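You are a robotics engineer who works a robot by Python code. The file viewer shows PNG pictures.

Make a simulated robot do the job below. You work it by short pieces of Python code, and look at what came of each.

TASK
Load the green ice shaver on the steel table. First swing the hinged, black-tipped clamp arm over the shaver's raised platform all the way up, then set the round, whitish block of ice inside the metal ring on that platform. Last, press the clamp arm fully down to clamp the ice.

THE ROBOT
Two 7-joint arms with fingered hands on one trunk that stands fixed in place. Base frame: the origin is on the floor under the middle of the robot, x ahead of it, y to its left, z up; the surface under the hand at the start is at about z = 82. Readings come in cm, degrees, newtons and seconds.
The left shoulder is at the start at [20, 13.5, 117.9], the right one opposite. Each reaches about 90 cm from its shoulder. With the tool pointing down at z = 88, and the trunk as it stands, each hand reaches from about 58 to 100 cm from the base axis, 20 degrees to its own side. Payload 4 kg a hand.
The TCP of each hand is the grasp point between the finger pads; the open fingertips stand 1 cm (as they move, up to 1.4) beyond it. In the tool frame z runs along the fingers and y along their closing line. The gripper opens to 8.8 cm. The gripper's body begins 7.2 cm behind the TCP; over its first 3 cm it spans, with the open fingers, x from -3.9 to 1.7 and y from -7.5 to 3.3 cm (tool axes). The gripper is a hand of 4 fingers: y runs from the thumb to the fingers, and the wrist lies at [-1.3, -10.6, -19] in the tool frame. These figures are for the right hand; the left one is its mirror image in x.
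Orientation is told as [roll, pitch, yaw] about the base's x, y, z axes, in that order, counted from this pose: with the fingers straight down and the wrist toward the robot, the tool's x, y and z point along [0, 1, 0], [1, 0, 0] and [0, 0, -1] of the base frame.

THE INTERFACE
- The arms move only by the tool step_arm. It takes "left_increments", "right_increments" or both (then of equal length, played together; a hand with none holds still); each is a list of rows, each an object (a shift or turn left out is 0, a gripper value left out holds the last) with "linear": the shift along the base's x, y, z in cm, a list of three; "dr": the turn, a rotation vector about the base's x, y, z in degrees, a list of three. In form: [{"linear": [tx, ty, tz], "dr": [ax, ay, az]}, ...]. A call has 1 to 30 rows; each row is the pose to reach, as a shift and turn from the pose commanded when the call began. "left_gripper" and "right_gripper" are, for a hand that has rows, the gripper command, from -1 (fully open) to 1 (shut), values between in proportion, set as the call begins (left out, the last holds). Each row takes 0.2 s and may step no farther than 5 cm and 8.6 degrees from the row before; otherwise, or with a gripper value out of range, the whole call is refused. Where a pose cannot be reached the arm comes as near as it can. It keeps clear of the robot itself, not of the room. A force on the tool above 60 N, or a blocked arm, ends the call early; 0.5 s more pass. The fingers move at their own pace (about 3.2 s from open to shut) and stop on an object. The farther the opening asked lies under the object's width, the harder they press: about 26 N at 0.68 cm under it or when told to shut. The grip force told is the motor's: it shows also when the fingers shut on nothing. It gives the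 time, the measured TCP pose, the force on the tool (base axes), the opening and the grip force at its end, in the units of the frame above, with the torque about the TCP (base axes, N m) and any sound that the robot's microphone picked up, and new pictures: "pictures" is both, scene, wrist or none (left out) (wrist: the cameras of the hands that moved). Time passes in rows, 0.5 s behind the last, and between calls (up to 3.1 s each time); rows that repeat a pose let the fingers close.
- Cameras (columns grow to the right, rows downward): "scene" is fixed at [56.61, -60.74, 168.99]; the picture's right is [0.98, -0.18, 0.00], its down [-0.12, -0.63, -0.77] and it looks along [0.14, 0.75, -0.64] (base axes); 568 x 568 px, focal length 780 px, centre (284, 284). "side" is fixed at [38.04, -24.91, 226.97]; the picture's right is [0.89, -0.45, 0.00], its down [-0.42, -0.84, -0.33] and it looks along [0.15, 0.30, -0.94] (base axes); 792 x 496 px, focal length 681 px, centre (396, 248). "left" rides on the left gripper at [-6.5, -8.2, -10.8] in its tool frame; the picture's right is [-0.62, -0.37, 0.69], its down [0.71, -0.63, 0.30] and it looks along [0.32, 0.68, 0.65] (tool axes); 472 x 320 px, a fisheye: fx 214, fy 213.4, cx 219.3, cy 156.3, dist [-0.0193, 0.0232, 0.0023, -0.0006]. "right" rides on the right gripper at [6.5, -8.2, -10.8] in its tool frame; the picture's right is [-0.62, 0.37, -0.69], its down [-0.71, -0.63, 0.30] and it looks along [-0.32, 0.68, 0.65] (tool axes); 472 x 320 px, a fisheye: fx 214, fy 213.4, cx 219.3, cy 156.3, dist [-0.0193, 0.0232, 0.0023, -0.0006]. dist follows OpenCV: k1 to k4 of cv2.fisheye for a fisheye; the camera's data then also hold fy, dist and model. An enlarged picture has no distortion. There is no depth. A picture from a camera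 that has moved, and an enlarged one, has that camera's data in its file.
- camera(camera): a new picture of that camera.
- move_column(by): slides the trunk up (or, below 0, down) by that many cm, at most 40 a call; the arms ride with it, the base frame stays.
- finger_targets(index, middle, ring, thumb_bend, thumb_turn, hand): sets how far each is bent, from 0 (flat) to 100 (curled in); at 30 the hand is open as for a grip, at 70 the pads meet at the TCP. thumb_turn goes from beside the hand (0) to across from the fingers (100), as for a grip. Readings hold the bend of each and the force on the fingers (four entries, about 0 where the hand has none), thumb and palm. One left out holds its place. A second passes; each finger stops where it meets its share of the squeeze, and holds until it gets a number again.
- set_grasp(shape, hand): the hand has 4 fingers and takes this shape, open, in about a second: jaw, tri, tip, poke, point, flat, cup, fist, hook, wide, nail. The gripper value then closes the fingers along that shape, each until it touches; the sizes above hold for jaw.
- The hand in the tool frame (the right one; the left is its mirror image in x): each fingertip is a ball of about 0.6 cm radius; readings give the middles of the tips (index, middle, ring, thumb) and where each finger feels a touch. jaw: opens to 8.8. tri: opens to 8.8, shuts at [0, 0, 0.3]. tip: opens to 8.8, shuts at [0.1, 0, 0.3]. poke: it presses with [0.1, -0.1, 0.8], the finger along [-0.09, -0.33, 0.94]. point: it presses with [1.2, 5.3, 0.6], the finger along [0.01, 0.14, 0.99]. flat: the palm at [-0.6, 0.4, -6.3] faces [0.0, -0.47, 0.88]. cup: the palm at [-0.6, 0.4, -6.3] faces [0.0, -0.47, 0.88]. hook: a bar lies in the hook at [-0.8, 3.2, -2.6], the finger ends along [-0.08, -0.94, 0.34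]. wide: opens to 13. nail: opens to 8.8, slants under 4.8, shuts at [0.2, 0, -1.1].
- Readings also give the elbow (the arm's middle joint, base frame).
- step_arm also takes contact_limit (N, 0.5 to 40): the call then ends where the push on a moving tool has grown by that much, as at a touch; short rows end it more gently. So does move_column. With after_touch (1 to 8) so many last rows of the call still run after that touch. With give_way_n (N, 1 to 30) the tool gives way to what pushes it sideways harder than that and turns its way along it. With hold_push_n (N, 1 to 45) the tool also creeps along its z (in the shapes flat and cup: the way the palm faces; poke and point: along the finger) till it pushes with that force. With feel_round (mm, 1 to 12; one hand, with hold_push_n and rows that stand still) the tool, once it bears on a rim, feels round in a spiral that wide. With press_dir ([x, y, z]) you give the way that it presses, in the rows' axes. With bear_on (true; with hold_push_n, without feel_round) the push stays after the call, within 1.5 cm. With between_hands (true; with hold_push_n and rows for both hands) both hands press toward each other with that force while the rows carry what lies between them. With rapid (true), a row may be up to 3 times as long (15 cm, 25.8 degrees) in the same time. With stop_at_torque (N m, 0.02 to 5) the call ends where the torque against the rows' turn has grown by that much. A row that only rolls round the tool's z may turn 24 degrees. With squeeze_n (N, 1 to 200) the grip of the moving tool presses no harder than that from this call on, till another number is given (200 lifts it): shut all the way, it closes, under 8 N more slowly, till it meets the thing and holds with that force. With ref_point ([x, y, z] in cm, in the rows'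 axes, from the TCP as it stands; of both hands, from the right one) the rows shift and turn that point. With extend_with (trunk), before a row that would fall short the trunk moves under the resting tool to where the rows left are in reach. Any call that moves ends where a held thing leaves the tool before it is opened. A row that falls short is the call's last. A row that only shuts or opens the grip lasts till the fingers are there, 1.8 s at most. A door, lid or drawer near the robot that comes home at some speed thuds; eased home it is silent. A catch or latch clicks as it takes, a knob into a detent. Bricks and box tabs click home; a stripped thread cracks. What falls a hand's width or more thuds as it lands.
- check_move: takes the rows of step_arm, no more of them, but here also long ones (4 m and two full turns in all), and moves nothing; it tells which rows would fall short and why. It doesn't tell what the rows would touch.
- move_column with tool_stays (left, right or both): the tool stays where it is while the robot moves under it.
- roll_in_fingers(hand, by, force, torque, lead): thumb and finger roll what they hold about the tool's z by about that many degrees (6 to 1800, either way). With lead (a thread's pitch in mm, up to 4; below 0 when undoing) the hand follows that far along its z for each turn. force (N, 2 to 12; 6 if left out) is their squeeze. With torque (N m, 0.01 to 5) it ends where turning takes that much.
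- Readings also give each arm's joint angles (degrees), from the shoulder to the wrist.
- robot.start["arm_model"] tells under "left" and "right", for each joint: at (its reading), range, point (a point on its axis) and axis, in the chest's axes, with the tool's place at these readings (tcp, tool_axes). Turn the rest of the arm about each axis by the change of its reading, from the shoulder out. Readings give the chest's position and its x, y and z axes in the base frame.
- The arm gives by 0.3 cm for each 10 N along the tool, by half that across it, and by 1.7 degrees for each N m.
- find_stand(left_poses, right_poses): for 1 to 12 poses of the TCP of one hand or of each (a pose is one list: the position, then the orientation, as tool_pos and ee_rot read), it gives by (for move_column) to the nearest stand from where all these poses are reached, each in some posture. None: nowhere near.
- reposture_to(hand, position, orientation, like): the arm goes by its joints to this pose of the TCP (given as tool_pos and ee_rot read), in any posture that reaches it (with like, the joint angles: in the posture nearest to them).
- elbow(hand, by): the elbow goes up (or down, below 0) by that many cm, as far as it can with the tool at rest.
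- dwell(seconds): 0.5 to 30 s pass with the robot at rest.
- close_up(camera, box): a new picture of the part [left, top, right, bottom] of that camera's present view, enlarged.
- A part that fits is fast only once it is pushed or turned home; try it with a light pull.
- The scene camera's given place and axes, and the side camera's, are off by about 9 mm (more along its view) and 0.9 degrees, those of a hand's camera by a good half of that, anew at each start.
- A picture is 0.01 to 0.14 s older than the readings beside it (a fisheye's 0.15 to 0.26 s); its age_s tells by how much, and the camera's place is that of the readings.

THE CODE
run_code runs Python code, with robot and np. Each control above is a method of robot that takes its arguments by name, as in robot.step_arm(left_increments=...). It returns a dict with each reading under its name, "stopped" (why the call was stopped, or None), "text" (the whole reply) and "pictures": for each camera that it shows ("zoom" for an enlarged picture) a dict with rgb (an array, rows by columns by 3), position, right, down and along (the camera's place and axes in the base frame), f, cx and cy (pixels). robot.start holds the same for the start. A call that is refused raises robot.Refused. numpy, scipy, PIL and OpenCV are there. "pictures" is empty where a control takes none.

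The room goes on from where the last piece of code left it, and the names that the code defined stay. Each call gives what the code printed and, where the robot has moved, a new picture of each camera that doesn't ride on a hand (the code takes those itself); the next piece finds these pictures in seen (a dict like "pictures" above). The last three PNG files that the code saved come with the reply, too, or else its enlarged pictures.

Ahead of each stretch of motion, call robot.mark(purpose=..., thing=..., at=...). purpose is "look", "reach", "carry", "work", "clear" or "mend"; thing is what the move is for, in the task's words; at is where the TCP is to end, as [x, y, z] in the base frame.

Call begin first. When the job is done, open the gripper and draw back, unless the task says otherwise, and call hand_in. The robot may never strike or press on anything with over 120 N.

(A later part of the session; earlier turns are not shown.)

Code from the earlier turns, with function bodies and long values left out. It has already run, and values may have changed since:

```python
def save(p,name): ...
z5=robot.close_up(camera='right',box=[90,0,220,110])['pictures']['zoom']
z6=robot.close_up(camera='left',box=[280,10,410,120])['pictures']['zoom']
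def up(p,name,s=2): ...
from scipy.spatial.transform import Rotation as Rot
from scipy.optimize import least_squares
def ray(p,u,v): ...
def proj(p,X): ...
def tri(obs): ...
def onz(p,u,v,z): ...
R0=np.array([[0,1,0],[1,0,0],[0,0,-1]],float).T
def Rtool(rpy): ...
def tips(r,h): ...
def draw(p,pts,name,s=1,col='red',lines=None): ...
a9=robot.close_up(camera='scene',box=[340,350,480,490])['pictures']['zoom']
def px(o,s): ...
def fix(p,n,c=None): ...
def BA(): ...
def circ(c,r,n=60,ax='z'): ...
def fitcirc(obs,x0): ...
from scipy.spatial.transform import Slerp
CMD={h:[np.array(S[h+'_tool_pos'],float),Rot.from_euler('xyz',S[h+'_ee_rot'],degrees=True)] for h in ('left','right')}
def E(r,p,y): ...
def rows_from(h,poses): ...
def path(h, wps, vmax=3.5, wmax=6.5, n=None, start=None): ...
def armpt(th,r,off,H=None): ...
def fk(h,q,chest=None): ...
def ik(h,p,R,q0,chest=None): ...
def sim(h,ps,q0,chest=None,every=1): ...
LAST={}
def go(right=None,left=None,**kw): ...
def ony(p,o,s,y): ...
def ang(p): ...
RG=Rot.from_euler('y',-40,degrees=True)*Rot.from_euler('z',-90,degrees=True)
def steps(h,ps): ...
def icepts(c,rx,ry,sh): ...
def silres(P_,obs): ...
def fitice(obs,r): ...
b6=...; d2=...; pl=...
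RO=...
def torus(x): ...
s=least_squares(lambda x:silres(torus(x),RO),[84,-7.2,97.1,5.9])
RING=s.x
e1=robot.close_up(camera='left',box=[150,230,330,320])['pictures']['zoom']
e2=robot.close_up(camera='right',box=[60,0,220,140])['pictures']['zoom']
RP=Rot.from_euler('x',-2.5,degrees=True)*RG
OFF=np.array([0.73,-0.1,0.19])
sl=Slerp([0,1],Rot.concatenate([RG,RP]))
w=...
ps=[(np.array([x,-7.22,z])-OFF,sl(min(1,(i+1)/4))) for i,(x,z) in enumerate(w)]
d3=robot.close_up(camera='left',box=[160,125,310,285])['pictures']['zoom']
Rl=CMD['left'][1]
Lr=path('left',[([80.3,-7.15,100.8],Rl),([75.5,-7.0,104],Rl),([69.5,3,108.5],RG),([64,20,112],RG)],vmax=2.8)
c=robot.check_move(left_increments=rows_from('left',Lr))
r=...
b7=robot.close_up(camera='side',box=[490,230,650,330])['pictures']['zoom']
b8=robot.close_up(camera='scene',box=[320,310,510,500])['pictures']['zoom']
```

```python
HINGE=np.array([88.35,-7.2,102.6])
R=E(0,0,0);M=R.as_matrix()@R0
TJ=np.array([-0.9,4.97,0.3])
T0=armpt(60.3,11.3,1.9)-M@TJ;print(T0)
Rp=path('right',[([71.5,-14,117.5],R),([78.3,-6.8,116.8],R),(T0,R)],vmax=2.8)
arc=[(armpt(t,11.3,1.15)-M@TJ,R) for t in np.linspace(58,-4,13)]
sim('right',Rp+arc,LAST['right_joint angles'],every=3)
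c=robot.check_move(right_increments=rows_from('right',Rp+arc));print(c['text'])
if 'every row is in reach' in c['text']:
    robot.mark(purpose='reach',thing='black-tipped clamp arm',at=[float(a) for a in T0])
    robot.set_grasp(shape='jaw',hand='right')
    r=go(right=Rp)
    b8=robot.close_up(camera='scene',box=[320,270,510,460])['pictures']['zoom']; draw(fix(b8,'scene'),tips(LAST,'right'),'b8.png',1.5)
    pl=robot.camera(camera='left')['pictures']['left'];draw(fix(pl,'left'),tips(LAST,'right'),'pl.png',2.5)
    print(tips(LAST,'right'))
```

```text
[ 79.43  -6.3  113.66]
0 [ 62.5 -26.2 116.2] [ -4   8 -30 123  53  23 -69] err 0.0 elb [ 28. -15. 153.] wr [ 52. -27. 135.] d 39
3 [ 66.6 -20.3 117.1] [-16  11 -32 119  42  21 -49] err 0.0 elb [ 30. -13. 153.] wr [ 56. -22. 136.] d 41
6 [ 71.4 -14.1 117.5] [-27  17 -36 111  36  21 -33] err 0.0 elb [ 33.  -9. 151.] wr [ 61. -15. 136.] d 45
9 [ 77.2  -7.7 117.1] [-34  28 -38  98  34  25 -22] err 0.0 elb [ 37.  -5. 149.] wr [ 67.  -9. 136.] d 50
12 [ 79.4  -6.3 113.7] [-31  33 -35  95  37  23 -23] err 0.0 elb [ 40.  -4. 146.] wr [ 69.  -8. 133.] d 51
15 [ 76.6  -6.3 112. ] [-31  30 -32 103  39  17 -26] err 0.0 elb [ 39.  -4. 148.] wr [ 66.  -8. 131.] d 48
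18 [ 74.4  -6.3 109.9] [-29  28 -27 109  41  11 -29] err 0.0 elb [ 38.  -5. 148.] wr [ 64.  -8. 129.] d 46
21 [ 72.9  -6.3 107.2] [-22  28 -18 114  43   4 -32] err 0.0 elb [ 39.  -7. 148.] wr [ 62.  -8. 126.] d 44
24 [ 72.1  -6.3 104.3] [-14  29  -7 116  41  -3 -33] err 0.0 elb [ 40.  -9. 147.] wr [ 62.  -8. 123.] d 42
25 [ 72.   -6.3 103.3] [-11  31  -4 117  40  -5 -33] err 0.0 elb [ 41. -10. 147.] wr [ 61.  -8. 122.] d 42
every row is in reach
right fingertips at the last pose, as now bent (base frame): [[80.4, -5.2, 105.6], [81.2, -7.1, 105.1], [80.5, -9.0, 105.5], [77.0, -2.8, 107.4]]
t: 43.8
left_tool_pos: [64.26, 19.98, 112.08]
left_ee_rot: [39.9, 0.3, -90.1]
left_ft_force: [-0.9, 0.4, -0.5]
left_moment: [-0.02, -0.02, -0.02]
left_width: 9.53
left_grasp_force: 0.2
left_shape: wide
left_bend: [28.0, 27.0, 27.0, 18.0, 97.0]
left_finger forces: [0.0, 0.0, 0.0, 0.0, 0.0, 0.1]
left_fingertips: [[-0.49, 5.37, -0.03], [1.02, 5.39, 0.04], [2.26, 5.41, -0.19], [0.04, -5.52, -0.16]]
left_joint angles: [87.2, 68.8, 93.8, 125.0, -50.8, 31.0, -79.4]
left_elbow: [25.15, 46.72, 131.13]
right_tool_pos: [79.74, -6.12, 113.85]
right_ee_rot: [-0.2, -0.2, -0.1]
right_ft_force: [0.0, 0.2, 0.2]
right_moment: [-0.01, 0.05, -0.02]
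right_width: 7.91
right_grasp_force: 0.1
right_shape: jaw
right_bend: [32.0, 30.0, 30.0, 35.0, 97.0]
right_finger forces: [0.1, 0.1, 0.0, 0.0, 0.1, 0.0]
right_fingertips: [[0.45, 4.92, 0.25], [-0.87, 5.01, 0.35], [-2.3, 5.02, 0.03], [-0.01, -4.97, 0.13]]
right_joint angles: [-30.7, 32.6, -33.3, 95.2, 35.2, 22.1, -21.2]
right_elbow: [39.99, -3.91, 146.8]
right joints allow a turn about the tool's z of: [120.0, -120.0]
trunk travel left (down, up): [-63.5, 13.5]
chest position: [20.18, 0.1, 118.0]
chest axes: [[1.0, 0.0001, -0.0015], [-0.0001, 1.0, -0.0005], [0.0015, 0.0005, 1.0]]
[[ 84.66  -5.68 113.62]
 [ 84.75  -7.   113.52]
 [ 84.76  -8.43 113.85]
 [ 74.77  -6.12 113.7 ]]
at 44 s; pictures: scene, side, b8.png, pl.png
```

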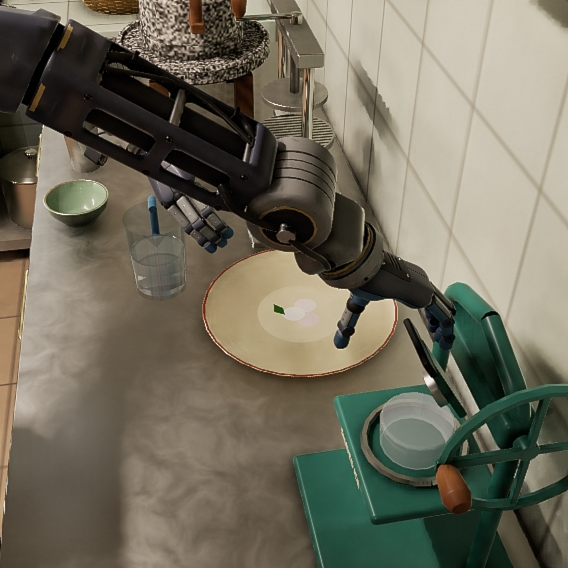

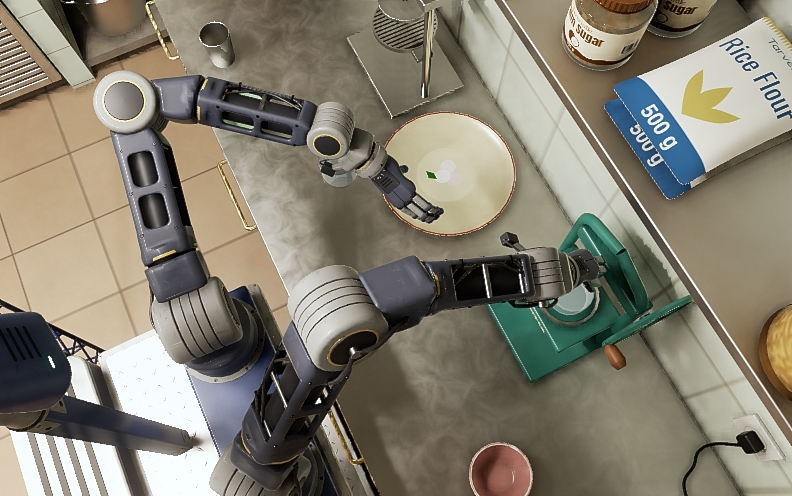

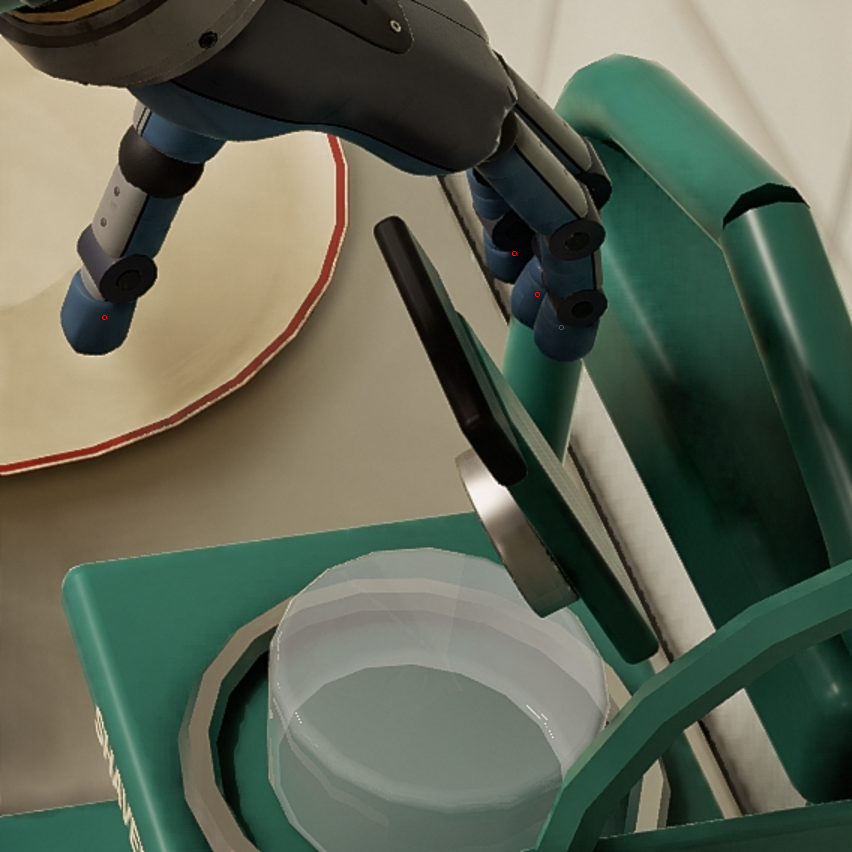

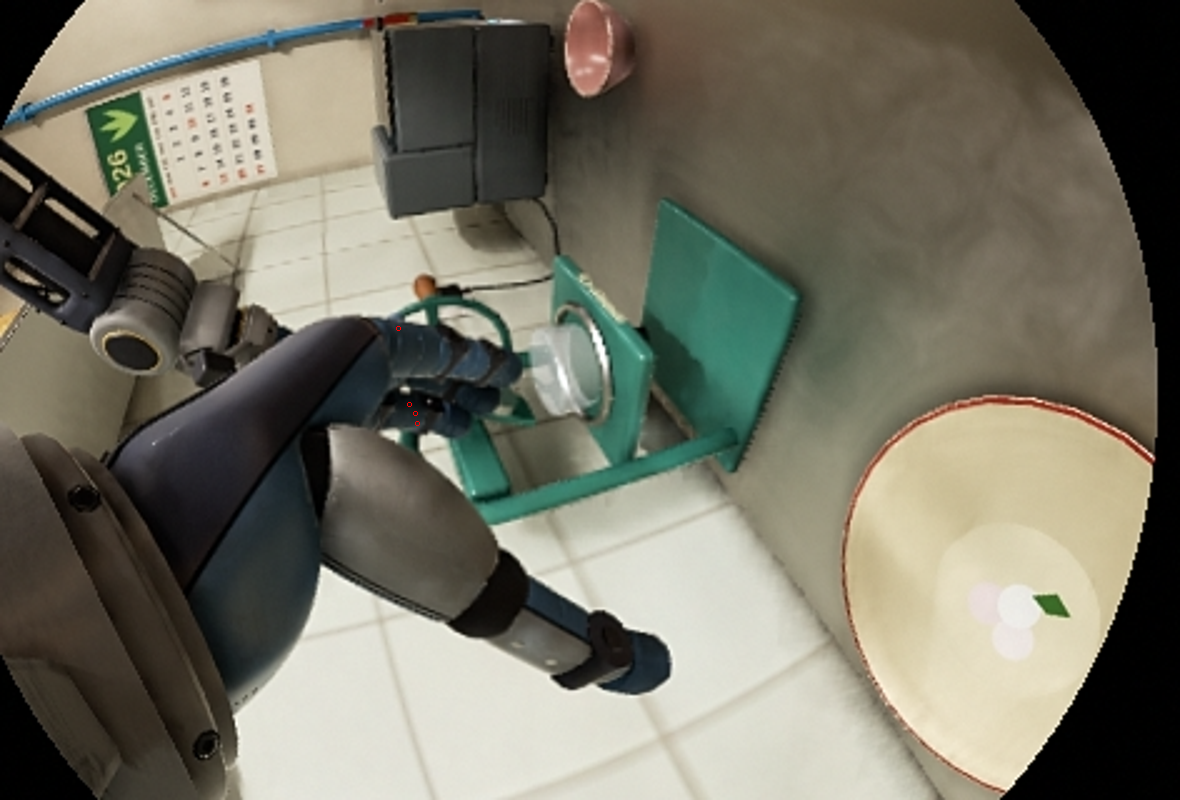

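```python
CMD['right']=[np.array(LAST['right_tool_pos'],float),E(*LAST['right_ee_rot'])]
arc=[(armpt(t,11.2,1.15)-M@TJ,R) for t in list(np.linspace(60,8,11))+[5,3,1,-1,-3,-5,-7,-9]]
robot.mark(purpose='work',thing='black-tipped clamp arm',at=[float(a) for a in armpt(0,11.2,1.15)-M@TJ])
r=go(right=arc,contact_limit=13)
b8=robot.close_up(camera='scene',box=[320,330,510,520])['pictures']['zoom']; draw(fix(b8,'scene'),tips(LAST,'right'),'b8.png',1.5)
e3=robot.close_up(camera='left',box=[185,100,270,185])['pictures']['zoom'];draw(fix(e3,'left'),tips(LAST,'right'),'e3.png',2)
pr=robot.camera(camera='right')['pictures']['right'];draw(fix(pr,'right'),None,'pr.png',2.5)
print(tips(LAST,'right'))
```

```text
t: 50.9
left_tool_pos: [64.27, 19.97, 112.09]
left_ee_rot: [39.9, 0.3, -90.1]
left_ft_force: [0.5, 0.4, 0.1]
left_moment: [-0.01, -0.03, 0.0]
left_width: 9.53
left_grasp_force: 0.1
left_shape: wide
left_bend: [28.0, 27.0, 27.0, 18.0, 97.0]
left_finger forces: [0.0, 0.1, 0.0, 0.0, 0.1, 0.0]
left_fingertips: [[-0.49, 5.37, -0.03], [1.02, 5.39, 0.04], [2.26, 5.41, -0.19], [0.04, -5.52, -0.16]]
left_joint angles: [87.2, 68.8, 93.8, 125.0, -50.8, 31.0, -79.4]
left_elbow: [25.15, 46.72, 131.13]
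right_tool_pos: [72.16, -6.23, 104.01]
right_ee_rot: [-0.2, -1.3, -0.2]
right_ft_force: [-0.7, -0.1, 3.4]
right_moment: [-0.01, -0.18, -0.05]
right_width: 7.97
right_grasp_force: 0.1
right_shape: jaw
right_bend: [31.0, 29.0, 30.0, 36.0, 97.0]
right_finger forces: [0.1, 3.5, 0.0, 0.0, 0.0, 0.0]
right_fingertips: [[0.47, 5.03, 0.25], [-0.92, 5.11, 0.32], [-2.3, 5.02, 0.03], [-0.01, -4.97, 0.13]]
right_touch: [-, [-0.79, 5.41, 1.01], -, -]
right_joint angles: [-11.2, 29.5, -3.6, 117.5, 37.3, -6.3, -29.8]
right_elbow: [40.69, -9.66, 147.33]
right joints allow a turn about the tool's z of: [190.0, -210.0]
trunk travel left (down, up): [-63.6, 13.4]
chest position: [20.16, 0.1, 118.0]
chest axes: [[1.0, 0.0, -0.0013], [0.0, 1.0, -0.0004], [0.0013, 0.0004, 1.0]]
stopped in row 19 (right hand): the force on the tool changed by as much as was asked; the commanded pose now lies on the row's line, as far along as the tool got
[[ 77.2   -5.78 103.87]
 [ 77.27  -7.17 103.81]
 [ 77.17  -8.55 104.1 ]
 [ 67.19  -6.22 103.77]]
at 52 s; pictures: scene, side, b8.png, e3.png, pr.png
```

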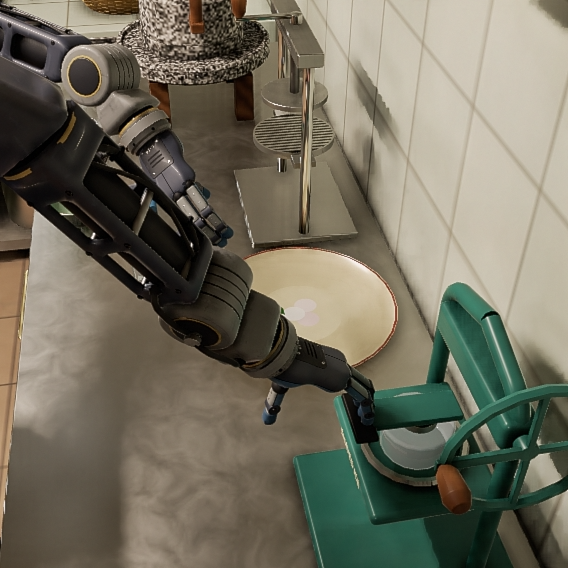

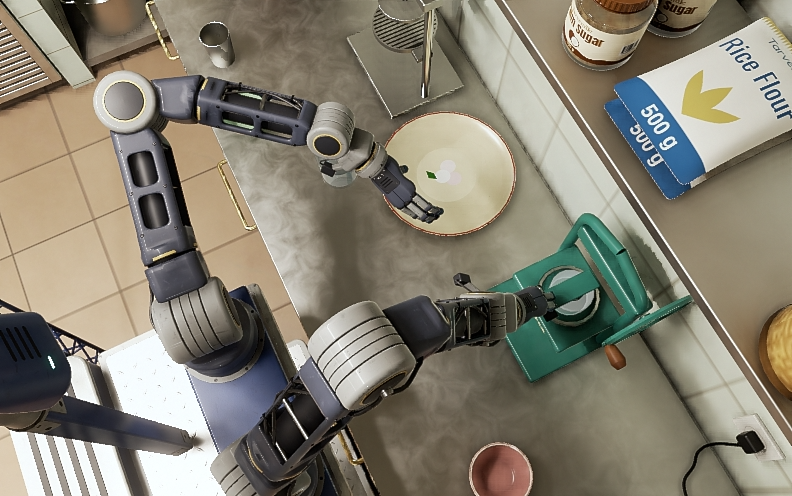

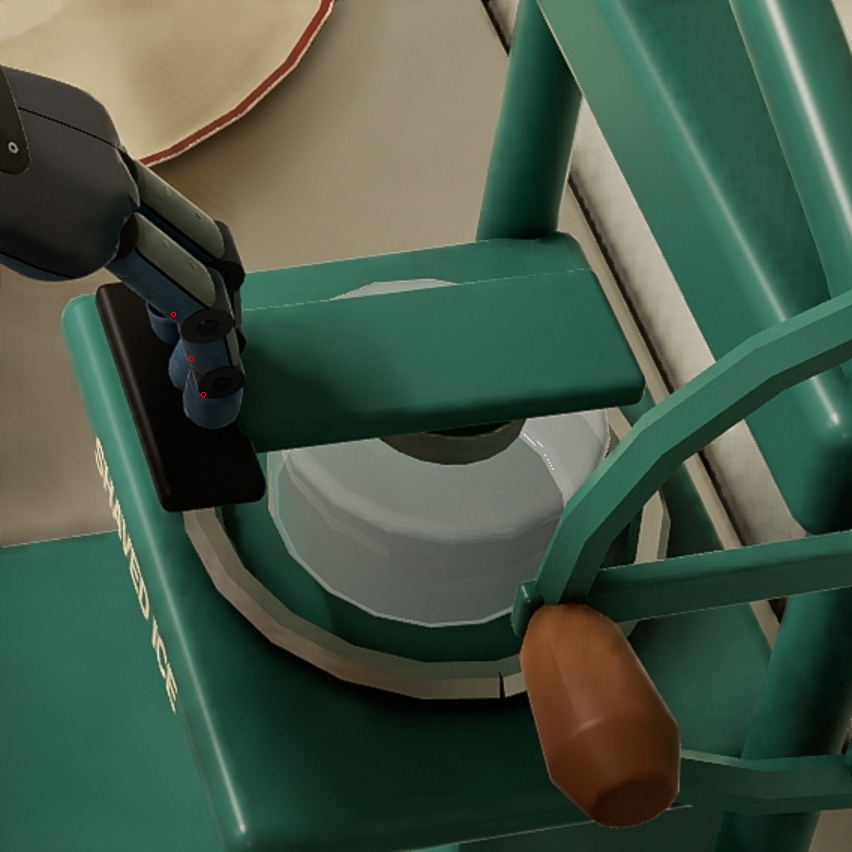

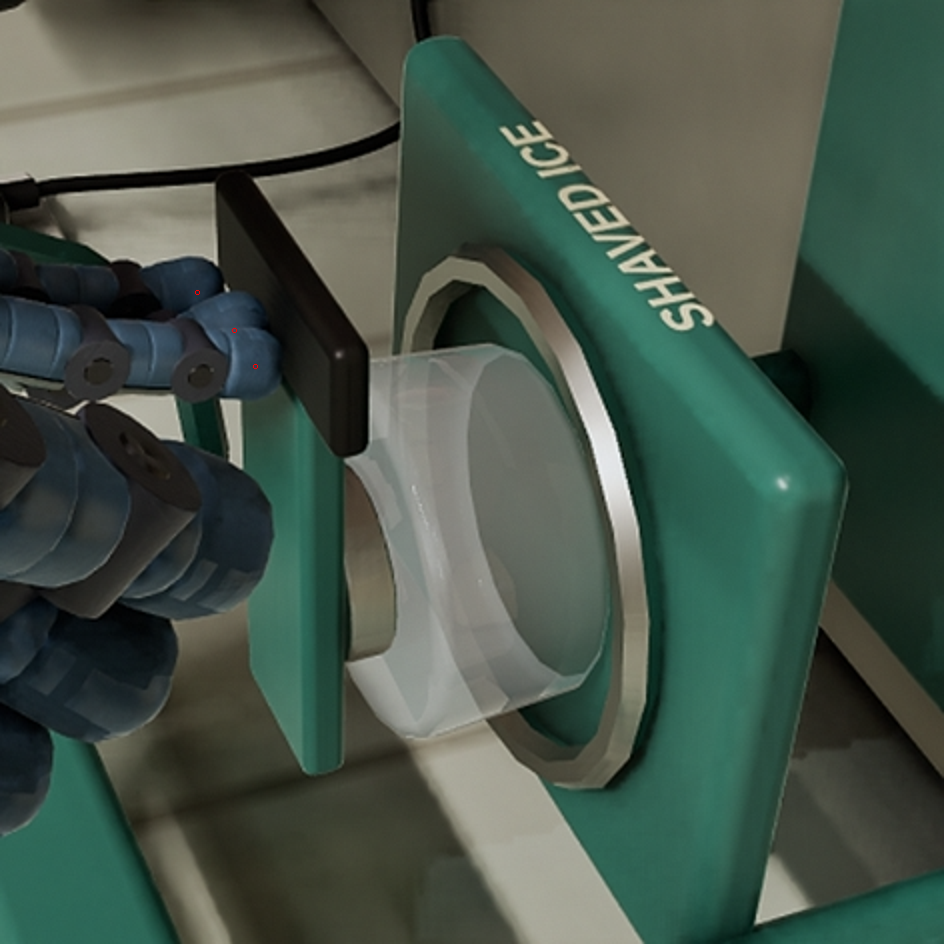

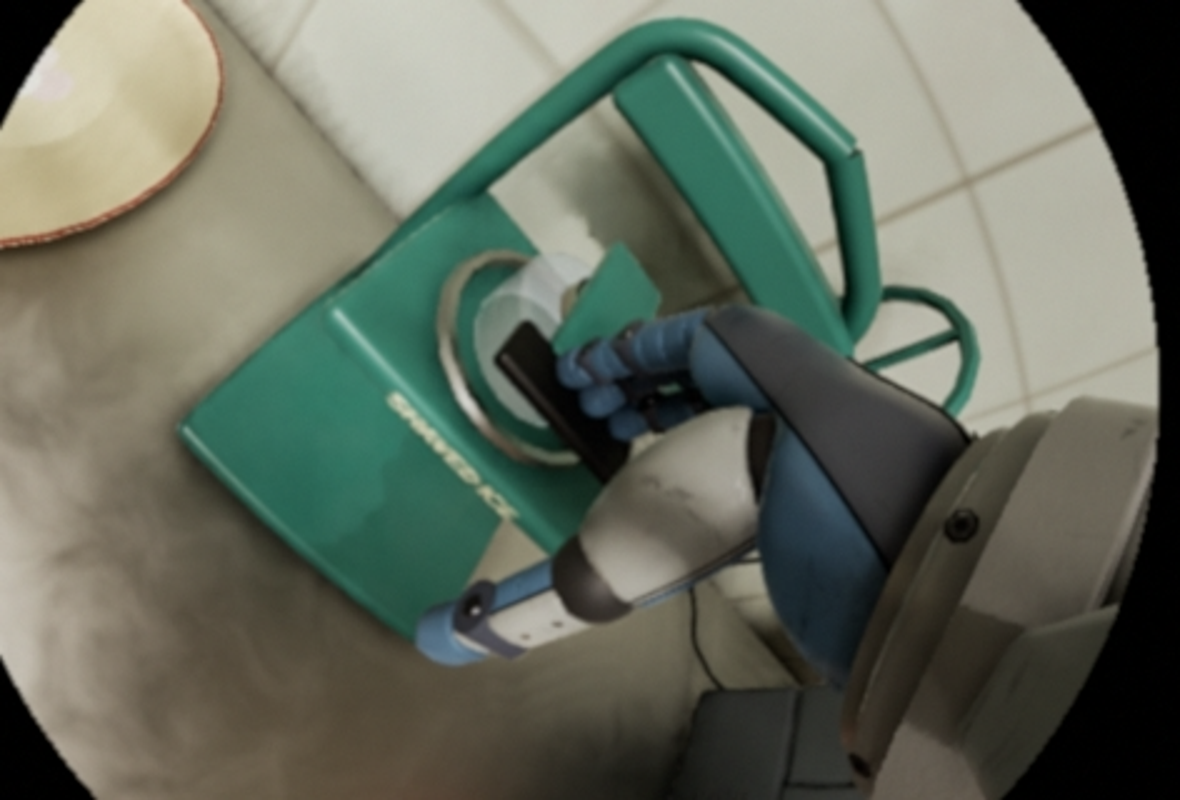

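```python
B8,E3=fix(b8,'scene'),fix(e3,'left')
f_=tri([(B8,*px((101,291),1.5)),(E3,*px((340,353),2))]);k_=tri([(B8,*px((590,270),1.5)),(E3,*px((306,770),2))])
print(f_,k_,ang(f_[0]-[0,0,.35]))
robot.mark(purpose='clear',thing='black-tipped clamp arm',at=[62,-12,114])
r=go(right=path('right',[([71.2,-6.5,108],R),([62,-12,114],R)],vmax=2.6))
b9=robot.close_up(camera='scene',box=[320,330,510,520])['pictures']['zoom']; draw(fix(b9,'scene'),None,'b9.png',1.5)
e4=robot.close_up(camera='left',box=[185,100,270,185])['pictures']['zoom'];draw(fix(e4,'left'),None,'e4.png',2)
b10=robot.close_up(camera='side',box=[490,230,650,330])['pictures']['zoom']; draw(fix(b10,'side'),None,'b10.png',1.5)
```

```text
(array([ 75.88,  -3.88, 102.9 ]), [0.012854582267311475, 0.012854582267324562]) (array([ 88.25,  -5.4 , 102.86]), [0.011724527894090382, 0.011724527894107897]) (np.float64(-0.21982340616173715), np.float64(12.47348082614446))
t: 53.7
left_tool_pos: [64.27, 19.96, 112.09]
left_ee_rot: [39.9, 0.3, -90.1]
left_ft_force: [0.5, 0.0, -0.4]
left_moment: [0.04, 0.0, 0.0]
left_width: 9.53
left_grasp_force: 0.0
left_shape: wide
left_bend: [28.0, 27.0, 27.0, 18.0, 97.0]
left_finger forces: [0.0, 0.0, 0.0, 0.0, 0.0, 0.0]
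left_fingertips: [[-0.49, 5.37, -0.03], [1.02, 5.39, 0.04], [2.26, 5.41, -0.19], [0.04, -5.52, -0.16]]
left_joint angles: [87.2, 68.8, 93.7, 124.9, -50.8, 31.0, -79.4]
left_elbow: [25.15, 46.72, 131.13]
right_tool_pos: [61.86, -12.01, 113.88]
right_ee_rot: [0.3, 1.1, 0.3]
right_ft_force: [-0.6, 0.2, 0.5]
right_moment: [-0.02, 0.0, 0.0]
right_width: 7.89
right_grasp_force: 0.0
right_shape: jaw
right_bend: [31.0, 30.0, 30.0, 36.0, 97.0]
right_finger forces: [0.0, 0.1, 0.0, 0.1, 0.0, 0.0]
right_fingertips: [[0.47, 5.03, 0.25], [-0.85, 5.03, 0.34], [-2.3, 5.02, 0.03], [-0.01, -4.97, 0.13]]
right_joint angles: [-33.0, 5.8, -34.7, 131.5, 27.6, 8.7, -26.7]
right_elbow: [26.56, -11.37, 153.68]
right joints allow a turn about the tool's z of: [0.0, 0.0]
trunk travel left (down, up): [-63.6, 13.4]
chest position: [20.15, 0.09, 118.01]
chest axes: [[1.0, 0.0001, -0.0012], [-0.0001, 1.0, -0.0003], [0.0012, 0.0003, 1.0]]
at 54 s; pictures: scene, side, b9.png, e4.png, b10.png
```

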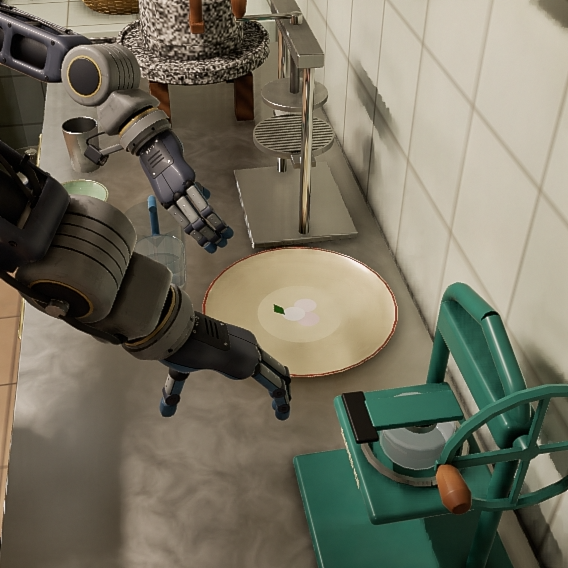

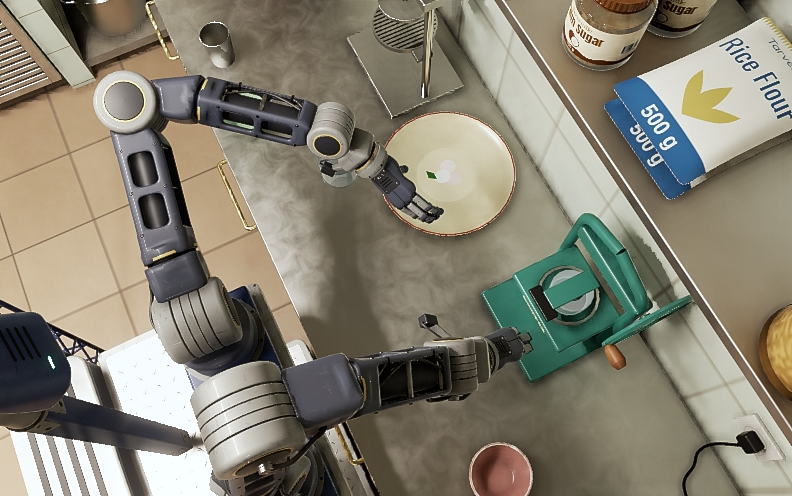

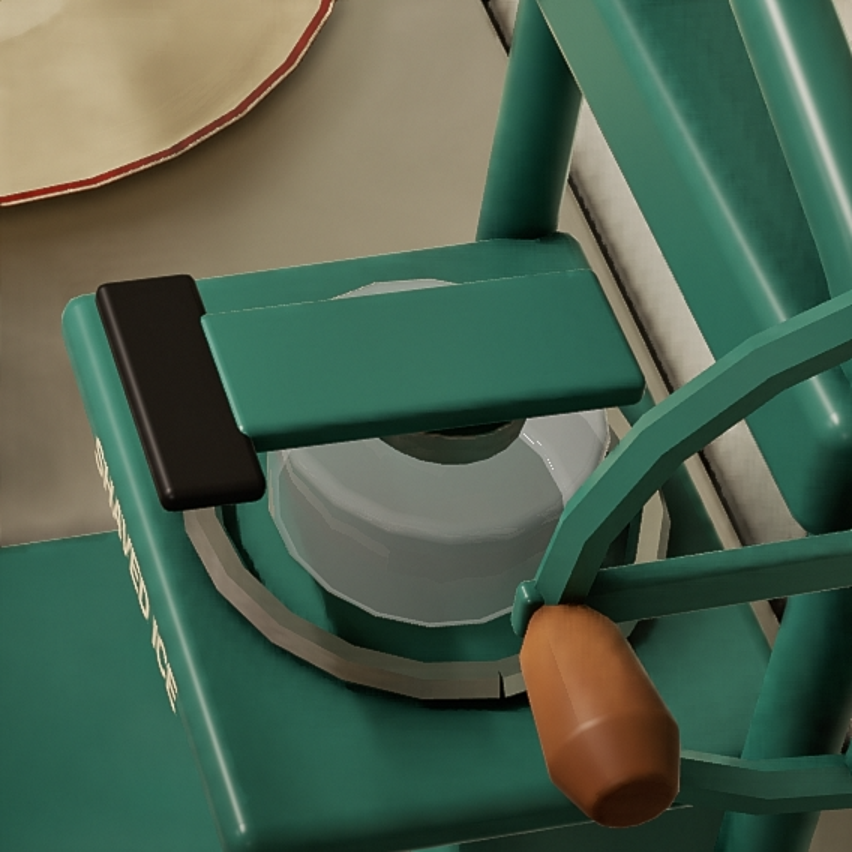

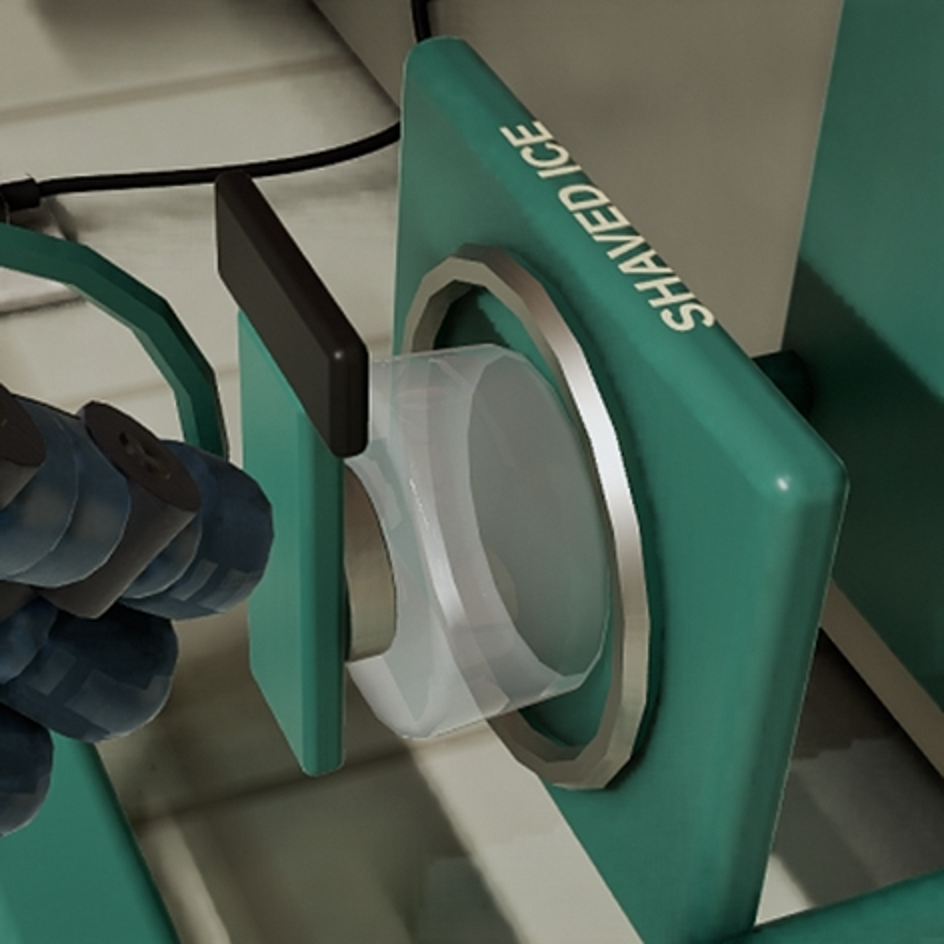

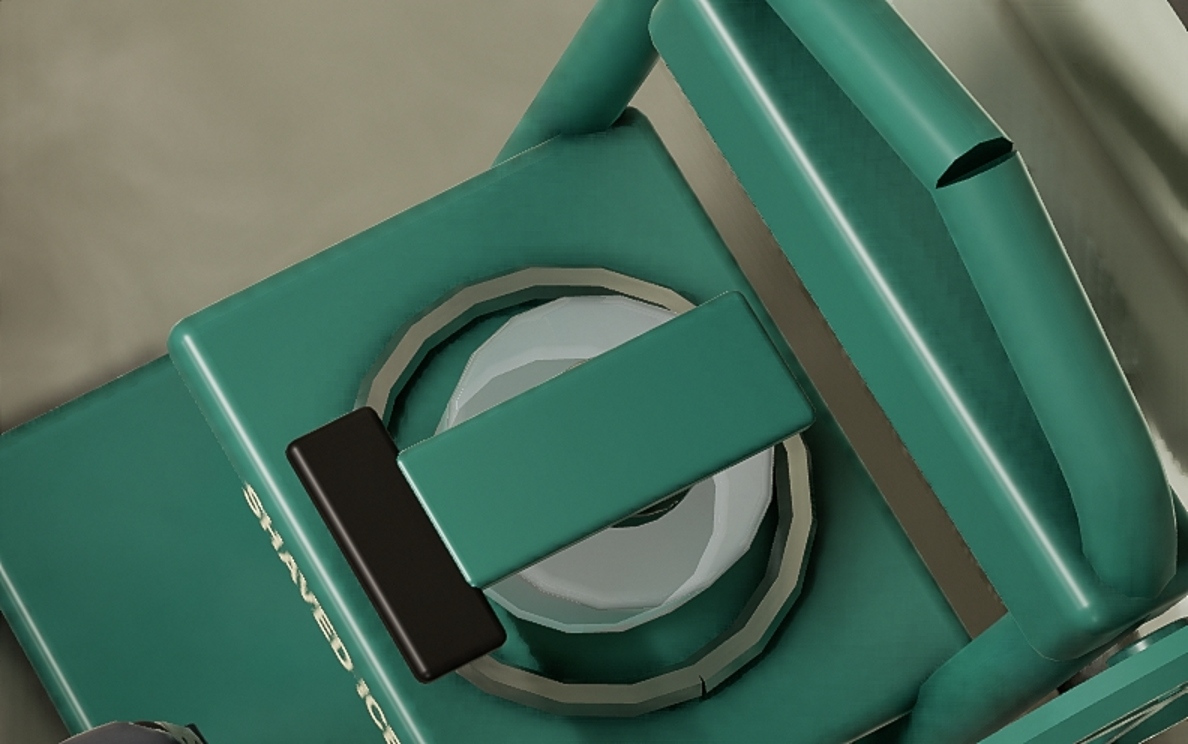

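Request:
hand_in()

```text
Handed in.
```

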